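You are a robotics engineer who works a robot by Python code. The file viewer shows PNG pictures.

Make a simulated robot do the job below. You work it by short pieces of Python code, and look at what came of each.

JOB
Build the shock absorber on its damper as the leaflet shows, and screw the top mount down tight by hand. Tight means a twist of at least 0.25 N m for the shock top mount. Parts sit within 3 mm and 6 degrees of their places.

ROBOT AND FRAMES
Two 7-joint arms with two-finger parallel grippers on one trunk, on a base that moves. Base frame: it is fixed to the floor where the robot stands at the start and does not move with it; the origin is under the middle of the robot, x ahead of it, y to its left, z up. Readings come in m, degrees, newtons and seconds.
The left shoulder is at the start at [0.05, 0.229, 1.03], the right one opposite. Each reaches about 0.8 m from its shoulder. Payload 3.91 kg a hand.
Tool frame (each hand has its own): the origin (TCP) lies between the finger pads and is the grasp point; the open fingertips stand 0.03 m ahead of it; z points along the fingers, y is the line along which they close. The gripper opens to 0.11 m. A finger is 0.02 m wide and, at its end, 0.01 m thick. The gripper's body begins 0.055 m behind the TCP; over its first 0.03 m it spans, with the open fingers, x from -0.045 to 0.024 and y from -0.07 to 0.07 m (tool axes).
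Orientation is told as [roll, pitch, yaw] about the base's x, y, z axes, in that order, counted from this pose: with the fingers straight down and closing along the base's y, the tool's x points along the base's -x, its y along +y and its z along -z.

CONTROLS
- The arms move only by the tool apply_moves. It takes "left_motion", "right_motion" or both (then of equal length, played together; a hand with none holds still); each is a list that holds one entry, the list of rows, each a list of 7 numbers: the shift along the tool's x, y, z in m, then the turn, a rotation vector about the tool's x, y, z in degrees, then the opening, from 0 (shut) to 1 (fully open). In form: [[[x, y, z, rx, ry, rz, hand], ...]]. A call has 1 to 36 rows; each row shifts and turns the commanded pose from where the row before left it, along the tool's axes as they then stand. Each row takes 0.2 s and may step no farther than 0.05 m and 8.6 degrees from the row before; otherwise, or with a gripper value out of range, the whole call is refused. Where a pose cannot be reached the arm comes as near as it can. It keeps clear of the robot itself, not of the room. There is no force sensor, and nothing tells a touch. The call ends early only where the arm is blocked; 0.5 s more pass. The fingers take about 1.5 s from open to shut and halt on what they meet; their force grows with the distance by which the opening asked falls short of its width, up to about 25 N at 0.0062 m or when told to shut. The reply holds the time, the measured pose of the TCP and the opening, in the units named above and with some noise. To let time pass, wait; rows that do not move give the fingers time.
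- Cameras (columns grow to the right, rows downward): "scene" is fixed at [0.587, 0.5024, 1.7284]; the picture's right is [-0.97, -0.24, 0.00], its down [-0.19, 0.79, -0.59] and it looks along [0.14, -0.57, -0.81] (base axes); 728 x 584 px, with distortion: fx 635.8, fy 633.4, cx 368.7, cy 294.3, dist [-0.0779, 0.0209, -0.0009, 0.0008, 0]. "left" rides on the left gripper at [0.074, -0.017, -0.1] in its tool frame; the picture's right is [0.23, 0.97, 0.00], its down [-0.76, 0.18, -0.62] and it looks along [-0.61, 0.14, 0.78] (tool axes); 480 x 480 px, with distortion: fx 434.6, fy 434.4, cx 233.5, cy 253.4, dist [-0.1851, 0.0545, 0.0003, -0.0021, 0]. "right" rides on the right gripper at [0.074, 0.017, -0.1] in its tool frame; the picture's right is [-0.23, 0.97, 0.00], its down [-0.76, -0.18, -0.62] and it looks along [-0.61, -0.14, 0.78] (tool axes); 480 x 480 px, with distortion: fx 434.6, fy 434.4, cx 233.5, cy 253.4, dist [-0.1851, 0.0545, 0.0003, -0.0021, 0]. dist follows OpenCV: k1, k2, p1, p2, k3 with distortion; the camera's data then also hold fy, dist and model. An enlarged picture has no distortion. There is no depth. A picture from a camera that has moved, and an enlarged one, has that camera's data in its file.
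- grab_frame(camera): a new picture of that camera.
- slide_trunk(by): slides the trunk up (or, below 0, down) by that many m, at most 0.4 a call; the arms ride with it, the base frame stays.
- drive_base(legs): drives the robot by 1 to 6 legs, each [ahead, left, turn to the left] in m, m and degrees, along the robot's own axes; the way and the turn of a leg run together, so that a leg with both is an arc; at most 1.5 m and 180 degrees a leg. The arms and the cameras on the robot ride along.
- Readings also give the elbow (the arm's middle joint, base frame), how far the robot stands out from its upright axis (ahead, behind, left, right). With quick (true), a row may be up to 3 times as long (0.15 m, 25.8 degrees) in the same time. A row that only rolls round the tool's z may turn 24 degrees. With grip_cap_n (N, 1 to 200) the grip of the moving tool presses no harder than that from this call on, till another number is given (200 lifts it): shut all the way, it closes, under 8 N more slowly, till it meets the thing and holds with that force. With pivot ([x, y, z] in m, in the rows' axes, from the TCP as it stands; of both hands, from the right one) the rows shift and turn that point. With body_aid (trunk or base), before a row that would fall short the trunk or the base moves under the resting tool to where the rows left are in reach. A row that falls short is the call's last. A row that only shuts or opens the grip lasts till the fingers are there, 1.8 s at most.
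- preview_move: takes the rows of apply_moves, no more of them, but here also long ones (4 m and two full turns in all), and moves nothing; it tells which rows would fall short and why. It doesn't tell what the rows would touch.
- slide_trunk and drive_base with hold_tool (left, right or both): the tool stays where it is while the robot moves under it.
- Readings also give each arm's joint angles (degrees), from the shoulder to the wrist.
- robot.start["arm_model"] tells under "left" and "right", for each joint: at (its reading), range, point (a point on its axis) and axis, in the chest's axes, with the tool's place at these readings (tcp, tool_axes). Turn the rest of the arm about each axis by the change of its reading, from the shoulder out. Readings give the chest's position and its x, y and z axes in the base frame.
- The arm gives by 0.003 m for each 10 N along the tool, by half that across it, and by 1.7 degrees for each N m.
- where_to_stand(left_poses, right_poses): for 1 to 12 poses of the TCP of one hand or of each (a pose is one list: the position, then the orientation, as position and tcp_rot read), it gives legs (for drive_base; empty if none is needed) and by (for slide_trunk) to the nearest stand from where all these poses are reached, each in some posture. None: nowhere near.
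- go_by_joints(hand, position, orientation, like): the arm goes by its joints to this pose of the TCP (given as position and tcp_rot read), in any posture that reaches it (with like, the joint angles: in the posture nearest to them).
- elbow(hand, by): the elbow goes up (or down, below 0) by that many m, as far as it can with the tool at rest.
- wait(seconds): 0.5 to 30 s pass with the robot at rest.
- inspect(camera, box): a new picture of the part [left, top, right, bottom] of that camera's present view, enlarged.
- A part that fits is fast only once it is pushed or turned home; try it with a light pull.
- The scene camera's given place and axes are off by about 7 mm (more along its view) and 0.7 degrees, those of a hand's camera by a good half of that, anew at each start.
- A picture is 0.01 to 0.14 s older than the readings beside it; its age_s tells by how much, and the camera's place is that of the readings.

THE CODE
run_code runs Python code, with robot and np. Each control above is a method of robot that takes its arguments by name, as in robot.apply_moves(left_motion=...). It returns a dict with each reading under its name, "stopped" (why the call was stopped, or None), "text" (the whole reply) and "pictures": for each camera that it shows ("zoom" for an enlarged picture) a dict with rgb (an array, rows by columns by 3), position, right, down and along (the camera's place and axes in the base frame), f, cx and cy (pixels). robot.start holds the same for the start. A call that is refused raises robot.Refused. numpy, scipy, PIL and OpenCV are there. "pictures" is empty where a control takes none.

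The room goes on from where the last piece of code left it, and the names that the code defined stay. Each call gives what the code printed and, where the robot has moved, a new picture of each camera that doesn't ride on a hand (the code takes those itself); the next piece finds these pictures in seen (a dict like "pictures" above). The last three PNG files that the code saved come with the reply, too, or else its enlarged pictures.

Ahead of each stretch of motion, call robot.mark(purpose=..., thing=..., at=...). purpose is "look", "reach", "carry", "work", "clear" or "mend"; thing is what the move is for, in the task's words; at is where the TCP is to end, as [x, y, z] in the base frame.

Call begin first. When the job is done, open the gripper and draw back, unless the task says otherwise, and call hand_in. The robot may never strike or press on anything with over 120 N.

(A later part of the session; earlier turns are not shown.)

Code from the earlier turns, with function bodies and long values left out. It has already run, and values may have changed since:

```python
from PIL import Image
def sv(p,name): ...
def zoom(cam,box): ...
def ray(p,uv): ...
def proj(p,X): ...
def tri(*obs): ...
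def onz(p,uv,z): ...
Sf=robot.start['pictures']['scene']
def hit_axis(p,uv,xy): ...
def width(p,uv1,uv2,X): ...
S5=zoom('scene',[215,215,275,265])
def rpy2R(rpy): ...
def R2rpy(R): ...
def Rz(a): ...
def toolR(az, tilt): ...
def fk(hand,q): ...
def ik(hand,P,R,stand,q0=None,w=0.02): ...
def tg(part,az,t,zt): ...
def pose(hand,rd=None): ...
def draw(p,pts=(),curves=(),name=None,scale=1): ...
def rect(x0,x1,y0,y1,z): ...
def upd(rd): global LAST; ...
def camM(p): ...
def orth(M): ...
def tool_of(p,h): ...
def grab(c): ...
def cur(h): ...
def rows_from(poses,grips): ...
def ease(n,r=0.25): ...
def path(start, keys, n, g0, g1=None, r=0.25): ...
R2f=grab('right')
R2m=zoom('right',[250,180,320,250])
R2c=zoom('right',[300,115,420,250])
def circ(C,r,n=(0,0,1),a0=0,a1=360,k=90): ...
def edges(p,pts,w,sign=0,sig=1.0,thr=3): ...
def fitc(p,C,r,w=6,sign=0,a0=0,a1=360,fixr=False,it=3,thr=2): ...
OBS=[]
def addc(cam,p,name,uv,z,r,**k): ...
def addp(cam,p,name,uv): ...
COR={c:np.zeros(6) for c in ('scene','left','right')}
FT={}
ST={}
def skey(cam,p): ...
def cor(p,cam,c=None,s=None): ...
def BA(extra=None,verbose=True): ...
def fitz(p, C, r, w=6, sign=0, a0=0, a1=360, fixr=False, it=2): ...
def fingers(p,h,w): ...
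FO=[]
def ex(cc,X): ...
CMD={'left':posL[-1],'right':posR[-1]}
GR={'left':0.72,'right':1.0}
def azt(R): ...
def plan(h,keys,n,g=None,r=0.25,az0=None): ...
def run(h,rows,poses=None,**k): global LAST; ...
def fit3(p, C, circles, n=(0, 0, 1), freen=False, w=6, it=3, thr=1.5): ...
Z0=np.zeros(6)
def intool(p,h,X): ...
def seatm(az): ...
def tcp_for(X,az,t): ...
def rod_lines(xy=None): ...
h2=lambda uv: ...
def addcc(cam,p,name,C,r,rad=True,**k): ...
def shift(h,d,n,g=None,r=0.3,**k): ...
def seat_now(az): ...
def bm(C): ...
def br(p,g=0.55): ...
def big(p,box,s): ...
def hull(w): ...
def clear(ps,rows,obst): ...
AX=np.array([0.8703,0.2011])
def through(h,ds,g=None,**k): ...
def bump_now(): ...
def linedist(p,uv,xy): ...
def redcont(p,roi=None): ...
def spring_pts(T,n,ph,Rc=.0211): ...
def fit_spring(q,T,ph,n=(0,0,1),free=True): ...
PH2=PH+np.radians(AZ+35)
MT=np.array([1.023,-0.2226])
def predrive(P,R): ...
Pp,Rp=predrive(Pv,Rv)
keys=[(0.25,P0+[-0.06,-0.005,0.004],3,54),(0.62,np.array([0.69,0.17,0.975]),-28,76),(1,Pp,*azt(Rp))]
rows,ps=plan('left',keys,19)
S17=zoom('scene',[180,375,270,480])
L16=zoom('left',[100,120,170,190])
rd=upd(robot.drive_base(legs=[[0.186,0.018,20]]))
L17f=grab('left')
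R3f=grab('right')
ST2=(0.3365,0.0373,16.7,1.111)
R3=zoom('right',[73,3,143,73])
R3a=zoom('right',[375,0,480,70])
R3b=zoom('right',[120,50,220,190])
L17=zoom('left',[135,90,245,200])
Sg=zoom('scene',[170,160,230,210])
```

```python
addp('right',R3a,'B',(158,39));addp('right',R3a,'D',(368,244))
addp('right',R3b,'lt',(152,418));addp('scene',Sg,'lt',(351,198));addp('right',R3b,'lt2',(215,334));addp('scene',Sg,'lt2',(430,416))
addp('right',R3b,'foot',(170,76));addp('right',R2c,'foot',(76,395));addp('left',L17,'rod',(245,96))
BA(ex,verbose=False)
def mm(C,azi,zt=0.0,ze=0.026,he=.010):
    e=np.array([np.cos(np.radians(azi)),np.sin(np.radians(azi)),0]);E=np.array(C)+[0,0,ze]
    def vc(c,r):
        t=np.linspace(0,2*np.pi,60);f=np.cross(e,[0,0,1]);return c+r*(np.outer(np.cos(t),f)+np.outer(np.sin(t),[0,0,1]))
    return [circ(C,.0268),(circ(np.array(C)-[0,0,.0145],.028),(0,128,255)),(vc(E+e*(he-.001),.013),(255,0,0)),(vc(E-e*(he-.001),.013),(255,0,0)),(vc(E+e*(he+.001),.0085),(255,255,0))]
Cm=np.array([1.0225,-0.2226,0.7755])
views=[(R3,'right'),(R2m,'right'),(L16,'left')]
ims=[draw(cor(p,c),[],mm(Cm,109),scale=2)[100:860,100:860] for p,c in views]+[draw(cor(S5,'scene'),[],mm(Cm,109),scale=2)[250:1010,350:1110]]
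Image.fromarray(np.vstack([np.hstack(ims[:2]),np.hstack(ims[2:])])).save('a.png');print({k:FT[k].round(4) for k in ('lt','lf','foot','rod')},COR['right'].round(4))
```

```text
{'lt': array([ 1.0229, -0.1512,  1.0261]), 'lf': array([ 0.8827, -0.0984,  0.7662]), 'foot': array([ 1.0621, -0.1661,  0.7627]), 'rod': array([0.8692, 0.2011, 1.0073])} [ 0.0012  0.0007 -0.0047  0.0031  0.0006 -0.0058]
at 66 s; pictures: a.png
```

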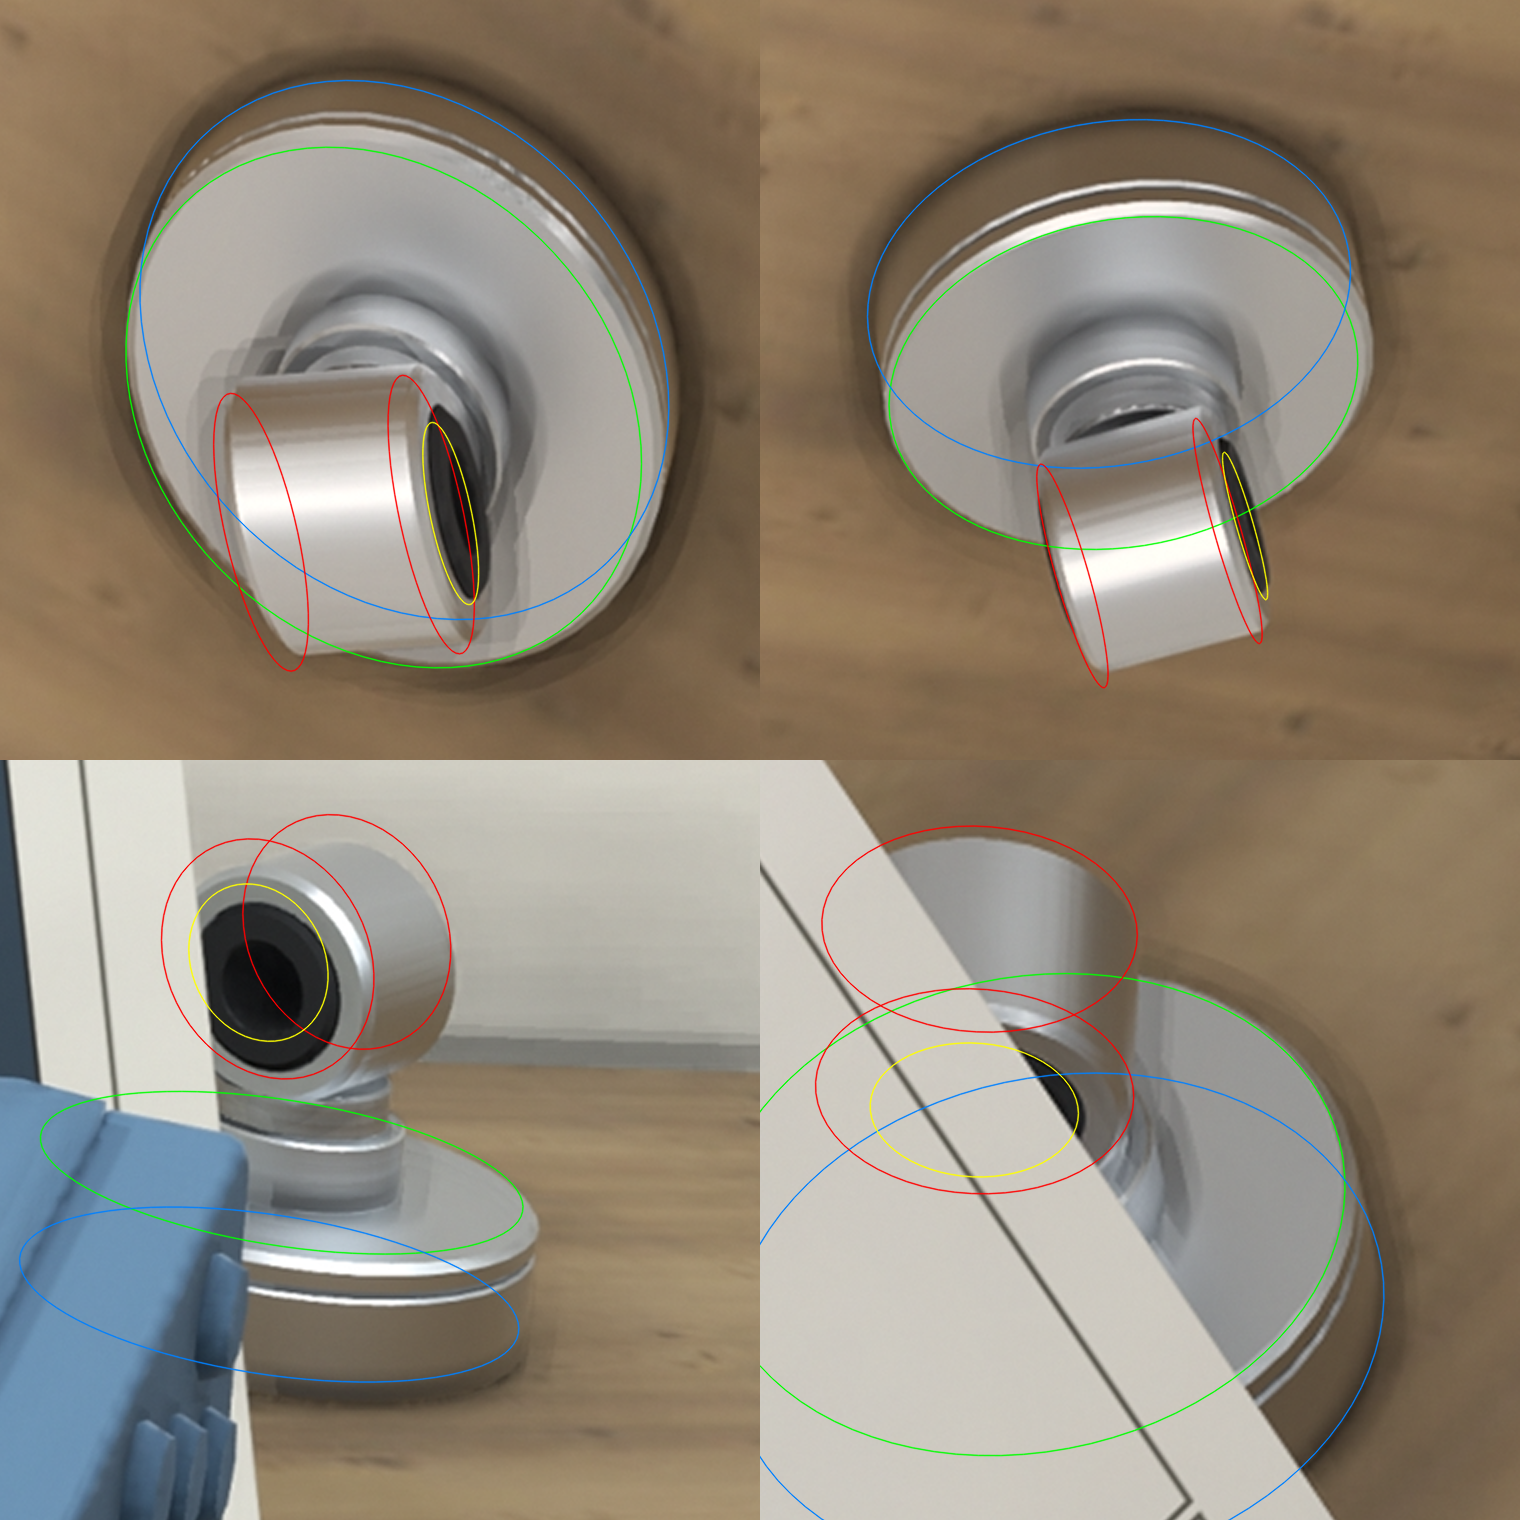

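```python
print('bolts',tri((cor(Sf,'scene'),(414,170)),(cor(R2f,'right'),(192,90))),tri((cor(Sf,'scene'),(441,137)),(cor(R2f,'right'),(55,62))))
from scipy.spatial import cKDTree
uu=np.array([0.335,0.942,0])
LP=np.array([FT['lf']+(FT['lt']-FT['lf'])*s+uu*t for s in np.linspace(0,1,60) for t in np.arange(0,.42,.01)]+[FT['lf']+(FT['foot']-FT['lf'])*s+uu*t for s in np.linspace(0,1,40) for t in (0,.01,.02)])
KT=cKDTree(LP)
def clearL(ps,rows): print('leaflet',[int(1000*KT.query(hull(w[6]*.11)@R.T+P)[0].min()) for (P,R),w in zip(ps[1:],rows)])
Pa,Ra=pose('right');Pb,Rb=cur('right');CMD['right']=((Pa+Pb)/2,Rb)
Pa,Ra=pose('left');Pb,Rb=cur('left');CMD['left']=((Pa+Pb)/2,Rb)
MT=np.array([1.0218,-0.2225]);print(CMD['right'][0],azt(CMD['right'][1]))
keys=[(0.42,(0.945,-0.245,1.10),186,-7),(0.74,(1.0,-0.255,0.95),177,-2),(1,(1.019,-0.229,0.862),175,0)]
rows,ps=plan('right',keys,18,0.68);clearL(ps,rows)
print(robot.preview_move(right_motion=[rows+[[0,0.006,0.07,0,0,0,.68]]])['text'])
```

```text
bolts (array([ 0.7054, -0.3258,  0.9495]), [0.4, 0.4]) (array([ 0.6726, -0.4211,  0.9518]), [0.4, 0.4])
[ 0.86343017 -0.11760023  1.23988758] (np.float64(-153.10772501399973), np.float64(-11.863020371639678))
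rows 18 max step 0.0363 3.55
leaflet [215, 208, 198, 187, 161, 135, 109, 86, 66, 53, 47, 46, 47, 44, 40, 36, 33, 32]
every row is in reach
at 66 s; pictures: scene
```

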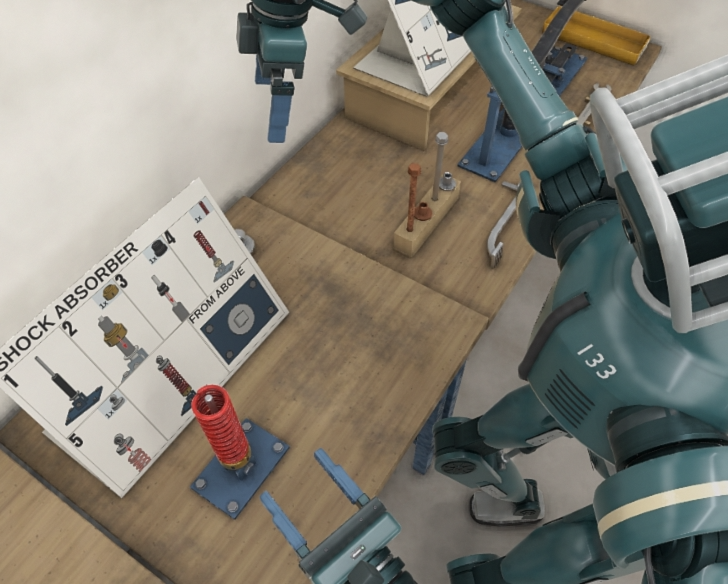

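```python
robot.mark(purpose='reach',thing='shock top mount',at=[1.019,-0.229,0.862])
rd=run('right',rows)
R4f=grab('right');sv(R4f,'a.png');q=cor(R4f,'right')
uv=proj(q,Cm);R4=zoom('right',[int(uv[0]-75),int(uv[1]-75),int(uv[0]+75),int(uv[1]+75)])
draw(cor(R4,'right'),[],mm(Cm,109,ze=.0245),'b.png',2)
Ga=zoom('right',[45,185,165,305]);Gb=zoom('right',[320,135,440,255])
ims=[draw(cor(p,'right',s=np.zeros(6)),[],fingers(p,'right',rd['right_width']),scale=2) for p in (Ga,Gb)]
Image.fromarray(np.hstack(ims)).save('c.png');WG=rd['right_width']
```

```text
t 70.5 stopped None | pos [ 1.0198 -0.2291  0.8606] w 0.0754 | meas-cmd mm [ 0.8 -0.1 -1.4] deg [-0.22 -0.18  0.1 ] 
  q [97.1, 43.6, -120.9, 47.6, -68.3, 74.6, -158.7] elb [0.7346, -0.2942, 1.1249] chest [0.336, 0.038, 1.1043]
at 71 s; pictures: scene, a.png, b.png, c.png
```

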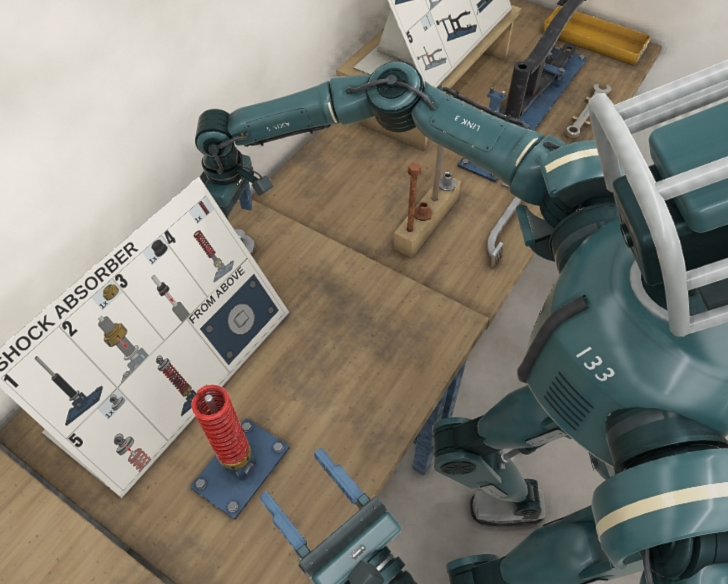

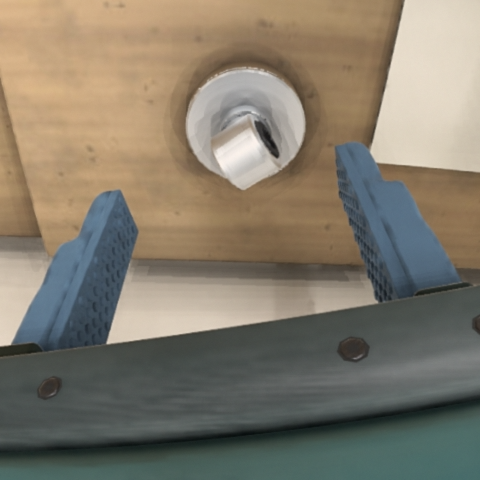

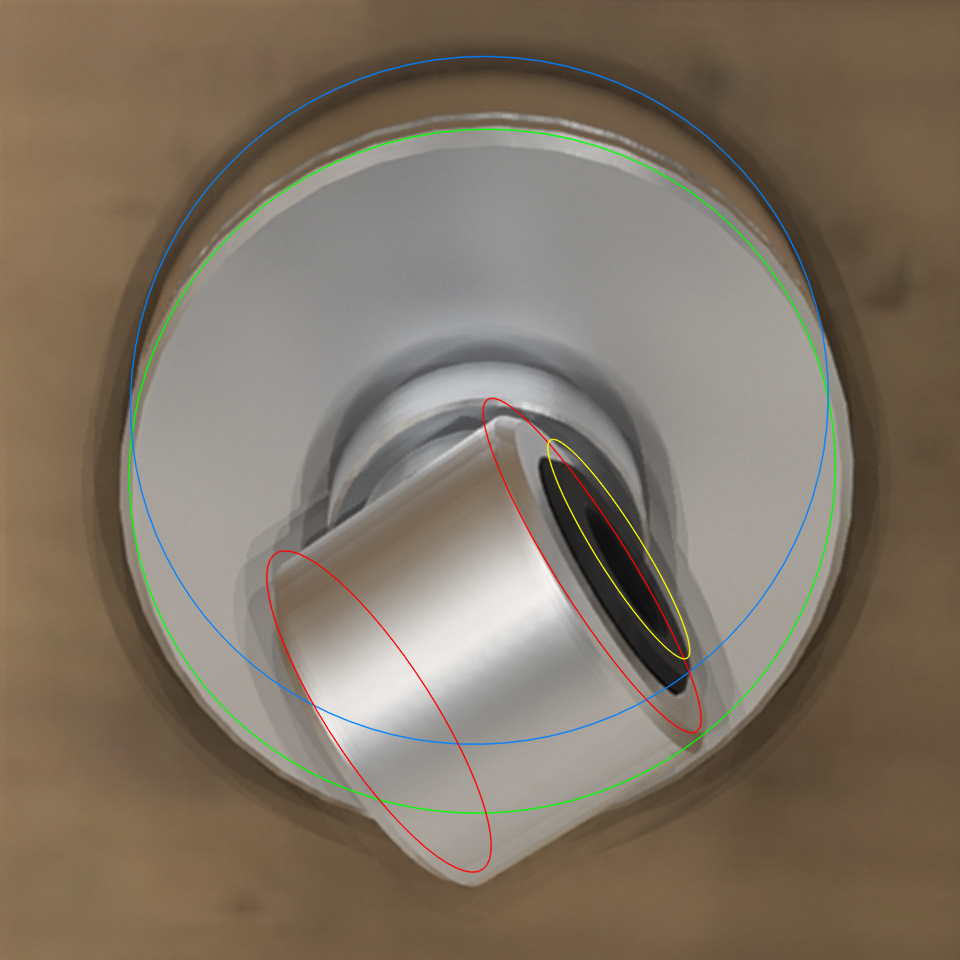

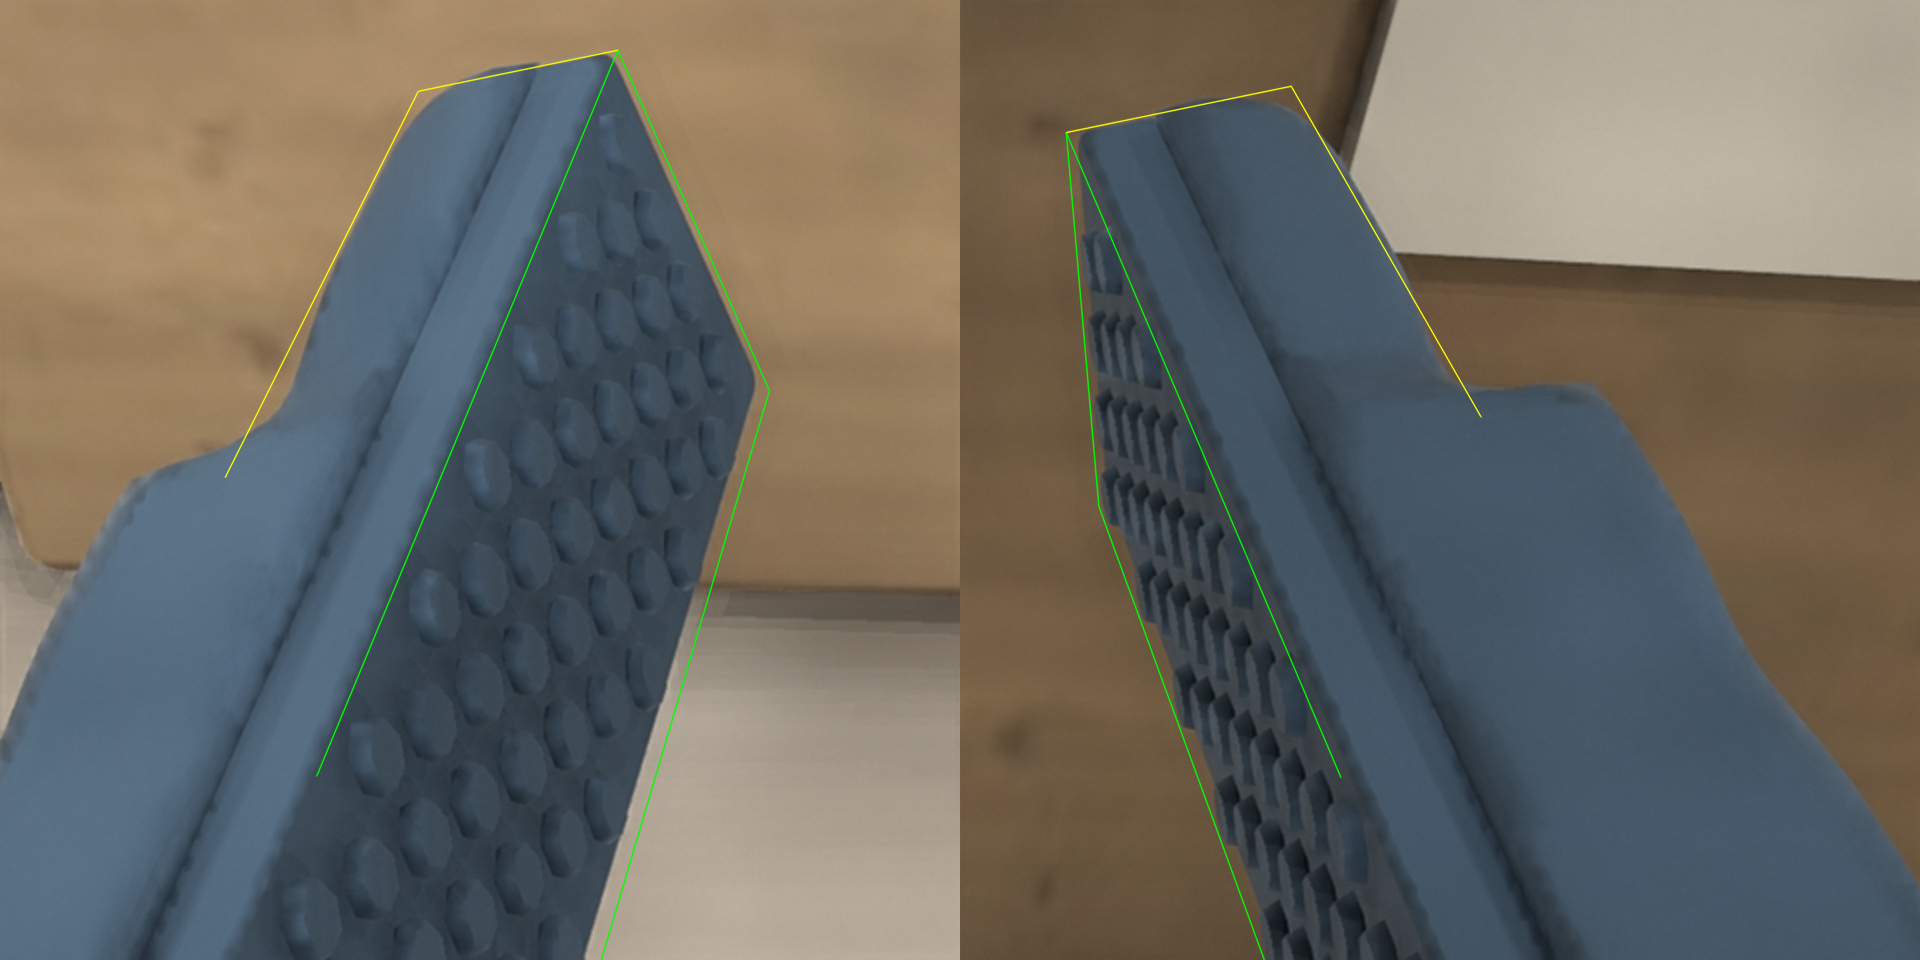

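```python
for p,pt,uv in ((Ga,(.0097,-1,.0297),(610,55)),(Ga,(-.0097,-1,.0297),(756,381)),(Gb,(.0097,1,.0297),(122,132))):
    FO.append(('right',p,np.array([pt[0],pt[1]*(WG/2+0.0006),pt[2]]),h2(uv)))
q=cor(R4,'right')
C,r,res,k=fitc(q,Cm+[.0012,.0004,0],.0268,sign=1,w=4,a0=70,a1=280);print(C,r,res,k)
for p,c,kw in ((R4,'right',dict(a0=70,a1=280,sign=1,w=4)),):
    OBS.append((c,p,'mt',proj(cor(p,c),C),None))
qs=cor(S5,'scene');C2,_,res,k=fitc(qs,Cm,.0268,sign=0,w=6,a0=130,a1=270,fixr=True);print(C2,res);OBS.append(('scene',S5,'mt',proj(qs,C2),None))
qq=cor(R2m,'right');C3,_,res,k=fitc(qq,Cm,.0268,sign=1,w=3,a0=110,a1=260,fixr=True);print(C3,res);OBS.append(('right',R2m,'mt',proj(qq,C3),None))
BA(ex,verbose=False);print(FT['mt'],COR['right'].round(4),ST[skey('right',R4)].round(4))
q=cor(R4,'right',s=Z0)
Cm,n,res,k=fit3(q,FT['mt'],[(0,.0268,90,260,1),(-.0013,.028,60,130,-1),(-.0013,.028,230,300,-1)],w=5);print(Cm,res,k,intool(R4,'right',Cm))
draw(q,[],[circ(Cm,.0268),circ(Cm-[0,0,.0013],.028),(circ(Cm-[0,0,.015],.028),(0,128,255))],'a.png',2);0
```

```text
[ 1.02382782 -0.22267458  0.7755    ] 0.026970791886807195 0.028 32
[ 1.0227752  -0.22302835  0.7755    ] 0.045
[ 1.02224876 -0.22190039  0.7755    ] 0.001
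[ 1.02310069 -0.22251348  0.77616978] [ 0.0014  0.0009 -0.0053  0.0021 -0.0002 -0.0077] [-0.0005  0.0002 -0.0002  0.0001  0.0002  0.    ]
[ 1.02339667 -0.22271887  0.77688221] 0.038 58 [-0.00132902  0.00632073  0.086338  ]
at 71 s; pictures: a.png
```

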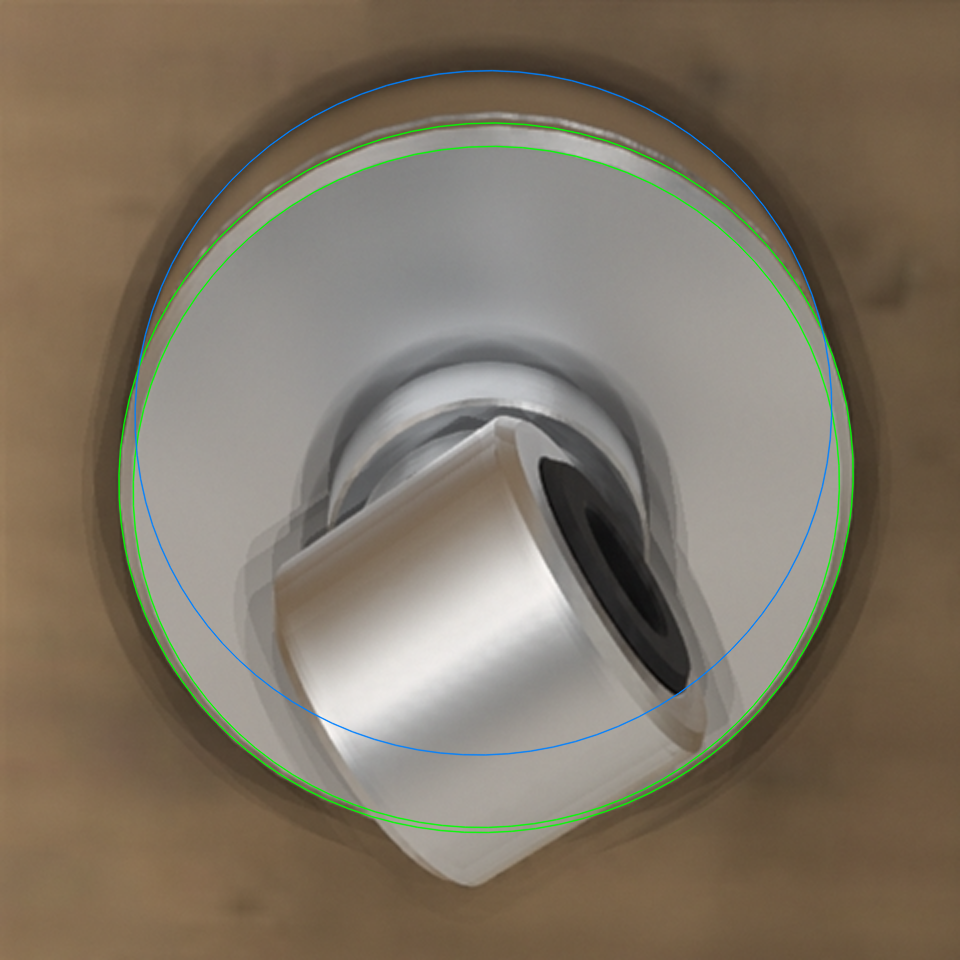

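```python
v=intool(R4,'right',Cm);Pt,Rt=tool_of(R4,'right');d=Rt@np.array([v[0],v[1],v[2]-0.018])
P0=CMD['right'][0]
rows,ps=plan('right',[(0.5,P0+[d[0],d[1],d[2]*.5],175,0),(1,P0+d,175,0)],7,0.64);clearL(ps,rows)
robot.mark(purpose='reach',thing='shock top mount',at=(P0+d).round(4).tolist())
rd=run('right',rows)
def mountm(az): return [(0,.0268,az-80,az+80,1),(-.0013,.028,az-70,az+70,-1)]
R5=zoom('right',[110,105,350,345]);q=cor(R5,'right');Pt,Rt=tool_of(R5,'right')
C,n,res,k=fit3(q,Pt+Rt@[0,0,.018],[(0,.0268,90,260,1),(-.0013,.028,60,130,-1),(-.0013,.028,230,300,-1)],w=6);print(C,res,k,intool(R5,'right',C))
draw(q,[],[circ(C,.0268),circ(C-[0,0,.0013],.028),(circ(C-[0,0,.015],.028),(0,128,255))],'a.png',2);sv(grab('right'),'b.png')
```

```text
rows 7 max step 0.012 0.0
leaflet [32, 33, 31, 31, 27, 22, 21]
t 72.5 stopped None | pos [ 1.0196 -0.2242  0.7936] w 0.071 | meas-cmd mm [-1.5 -1.2 -0.1] deg [-0.21 -0.08  0.1 ] 
  q [87.5, 39.8, -119.0, 40.7, -67.2, 69.1, -161.3] elb [0.742, -0.2746, 1.0837] chest [0.3361, 0.038, 1.1043]
[ 1.02118344 -0.22328968  0.77884993] 0.151 46 [0.00073191 0.0002368  0.0156141 ]
at 73 s; pictures: scene, a.png, b.png
```

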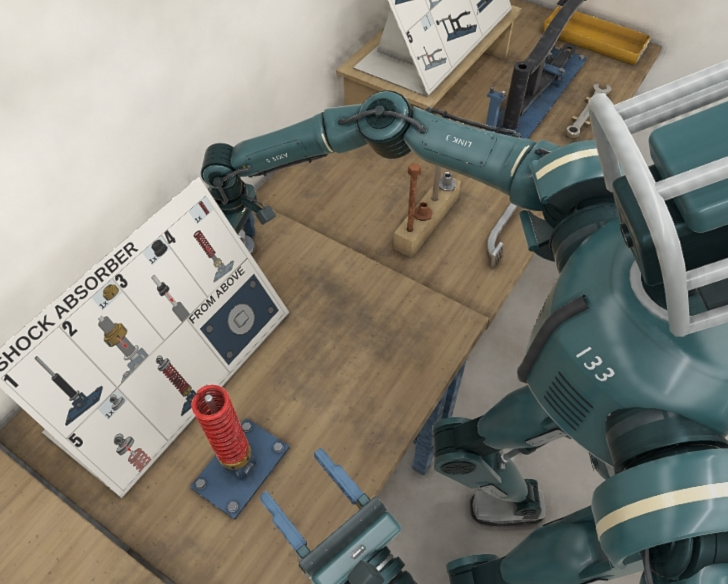

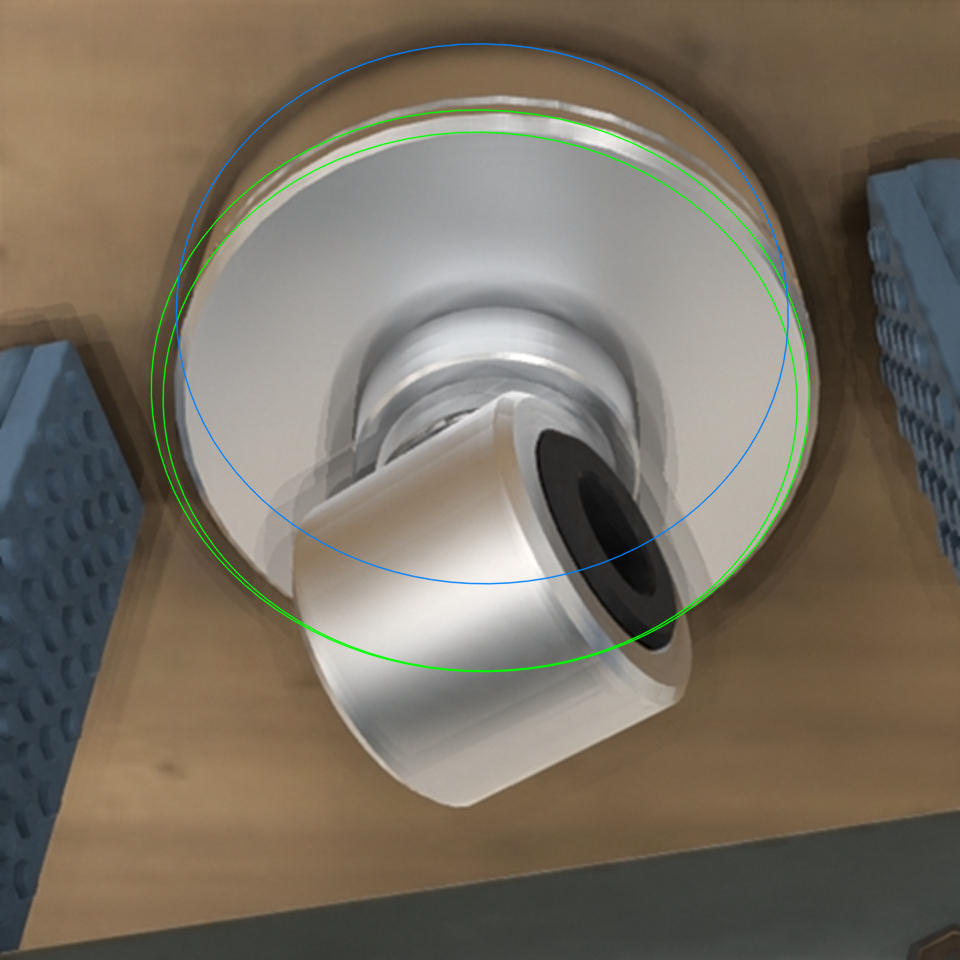

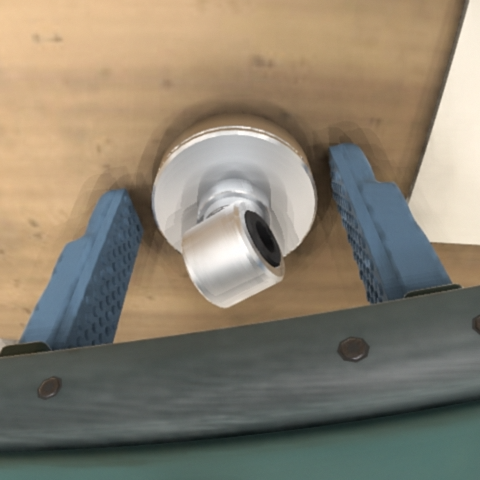

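```python
def sat(p):
    q=dict(p);im=p['rgb'].astype(float);s=(im[...,0]-im[...,2])/(im.sum(2)/3+10)*300;q['rgb']=np.clip(np.repeat(s[...,None],3,2)+50,0,255).astype(np.uint8);return q
C,n,res,k=fit3(sat(q),Pt+Rt@[0,.0015,.018],[(-.0013,.028,30,320,1)],w=5);print('before',C,res,k,intool(R5,'right',C))
rd=run('right',[[0,0,0,0,0,0,0.0]])
R6=zoom('right',[110,105,350,345]);q=cor(R6,'right');Pt,Rt=tool_of(R6,'right')
C,n,res,k=fit3(sat(q),Pt+Rt@[0,0,.018],[(-.0013,.028,30,320,1)],w=5);print('after',C,res,k,intool(R6,'right',C))
a=draw(q,[],[circ(C,.0268),circ(C-[0,0,.0013],.028),(circ(C-[0,0,.015],.028),(0,128,255))],scale=2)
Image.fromarray(np.hstack([a,draw(q,[],mm(C,109,ze=.0245),scale=2)])).save('a.png')
```

```text
before [ 1.02288546 -0.22238757  0.77618677] 0.052 67 [-0.00089149  0.00128196  0.01827404]
t 73.6 stopped None | pos [ 1.0196 -0.2239  0.7936] w 0.0555 | meas-cmd mm [-1.5 -0.9 -0.1] deg [-0.11 -0.09  0.1 ] 
  q [87.5, 39.8, -118.9, 40.7, -67.2, 69.0, -161.3] elb [0.742, -0.2746, 1.0837] chest [0.3361, 0.038, 1.1043]
after [ 1.02300901 -0.2235498   0.77563059] 0.048 54 [-0.00108683 -0.00013843  0.01892801]
at 74 s; pictures: scene, a.png
```

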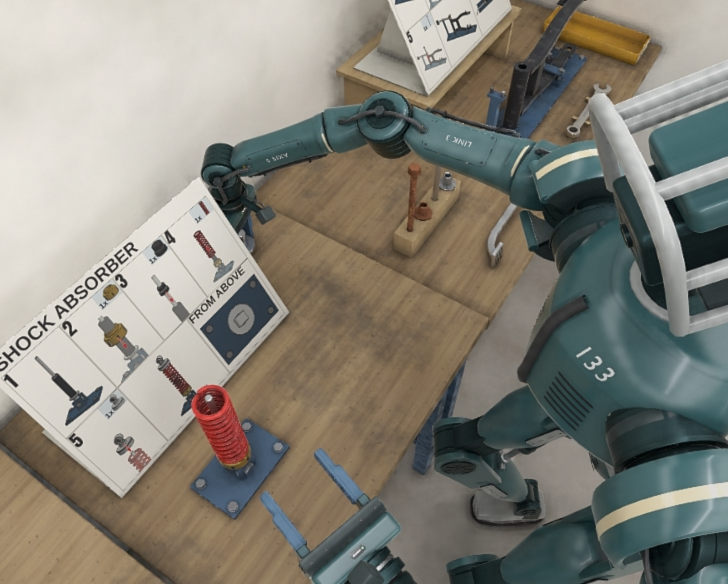

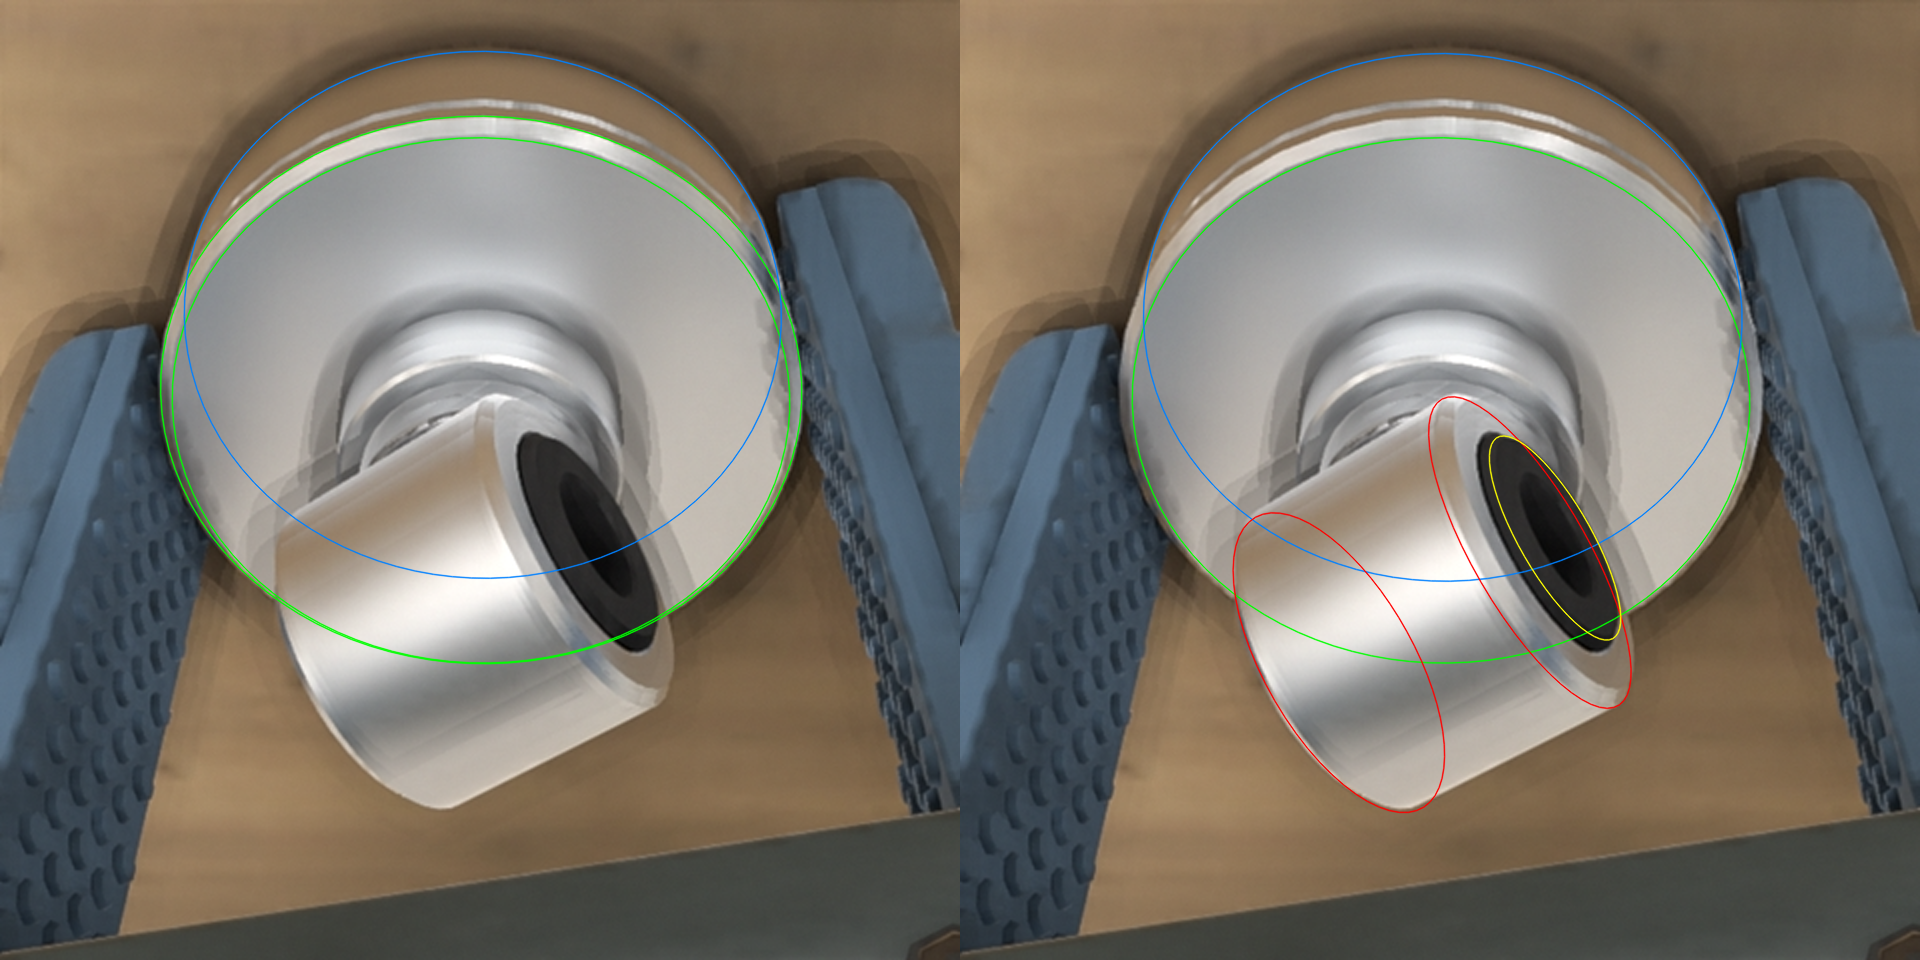

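```python
HT=np.array([-0.001,0,0.0187]);AX=np.array([0.8698,0.2011]);AZM=226
OFFR=np.array([-0.0005,-0.0007,-0.0007])
keys=[(0.12,(1.016,-0.234,0.85),175,0),(0.3,(0.955,-0.235,0.965),178,0),(0.5,(0.875,-0.13,1.06),192,0),(0.78,(0.865,0.11,1.085),216,0),(0.92,tcp_for((0.869,0.195,1.055),225,0),225,0),(1,tcp_for((*AX,1.036),AZM,0)-OFFR,AZM,0)]
rows,ps=plan('right',keys,25);clearL(ps,[w[:6]+[.51] for w in rows])
for P,R in ps[16:]:
    Tt=P+R@HT;print((np.linalg.norm(Tt[:2]-AX)*1000).round(1),round(Tt[2]-.015,3),end=' | ')
print(robot.preview_move(right_motion=[rows])['text'])
print(robot.preview_move(right_motion=[rows+[[0,0,.025,0,0,0,0],[0,0,0.002,0,0,160,0],[0,0,0.002,0,0,160,0]]])['text'])
```

```text
rows 25 max step 0.0466 4.44
leaflet [30, 34, 38, 41, 37, 33, 30, 39, 59, 72, 97, 117, 118, 127, 143, 158, 173, 184, 193, 200, 202, 200, 197, 195, 193]
183.3 1.047 | 138.6 1.05 | 99.0 1.051 | 63.1 1.05 | 28.2 1.046 | 8.6 1.041 | 3.1 1.036 | 0.5 1.03 | 0.6 1.025 | 0.9 1.022 | every row is in reach
every row is in reach
at 74 s; pictures: scene
```

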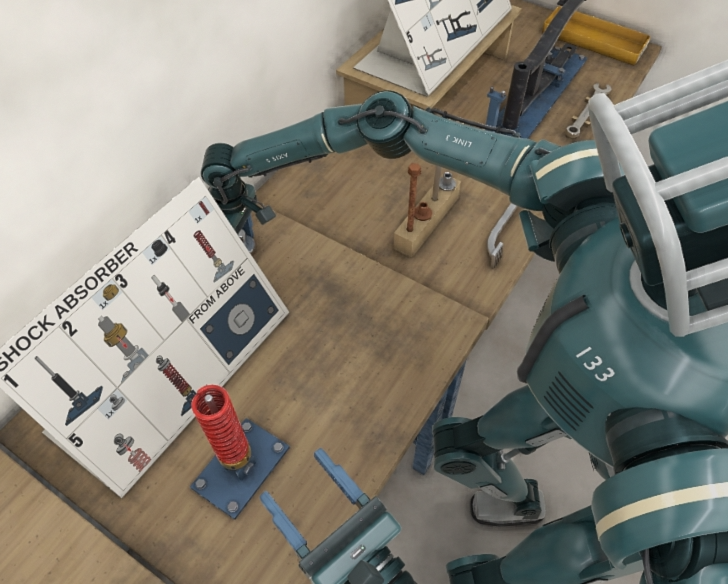

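```python
keys[-1]=(1,tcp_for((*AX,1.030),AZM,0)-OFFR,AZM,0)
rows,ps=plan('right',keys,27)
robot.mark(purpose='carry',thing='shock top mount',at=keys[-1][1].round(4).tolist())
rd=run('right',rows);print(rd['text'][rd['text'].find('joints allow')-10:][:90])
R7f=grab('right');R7=zoom('right',[110,105,350,345]);L18f=grab('left');L18=zoom('left',[130,35,260,165]);S18=zoom('scene',[175,360,245,430])
Pt,Rt=tool_of(R7,'right');C=Pt+Rt@HT;print(C)
def mcs(C): return [circ(C,.0268),circ(C-[0,0,.0013],.028),(circ(C-[0,0,.015],.028),(0,128,255)),(circ([*AX,FT['rod'][2]-.0012],.005),(255,0,0))]
Image.fromarray(np.hstack([R7f['rgb'],L18f['rgb']])).save('a.png')
Image.fromarray(np.hstack([draw(cor(R7,'right'),[],mcs(C),scale=2),draw(cor(L18,'left'),[],mcs(C),scale=2)])).save('b.png');draw(cor(S18,'scene'),[],mcs(C),'c.png',2);0
```

```text
rows 27 max step 0.0431 4.12
t 79.5 stopped None | pos [0.8682 0.1997 1.0474] w 0.0555 | meas-cmd mm [-1.4 -1.4 -2. ] deg [-0.14 -0.   -0.3 ] 
  q [111.9, -1.1, -106.5, 48.6, -62.9, 92.6, -162.0] elb [0.7178, -0.0592, 1.2173] chest [0.3365, 0.0382, 1.1056]
73]
right joints allow a turn about the tool's z of: [340.0, -10.0]
trunk travel left (dow
[0.87116069 0.20105962 1.02971185]
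at 79 s; pictures: scene, a.png, b.png, c.png
```

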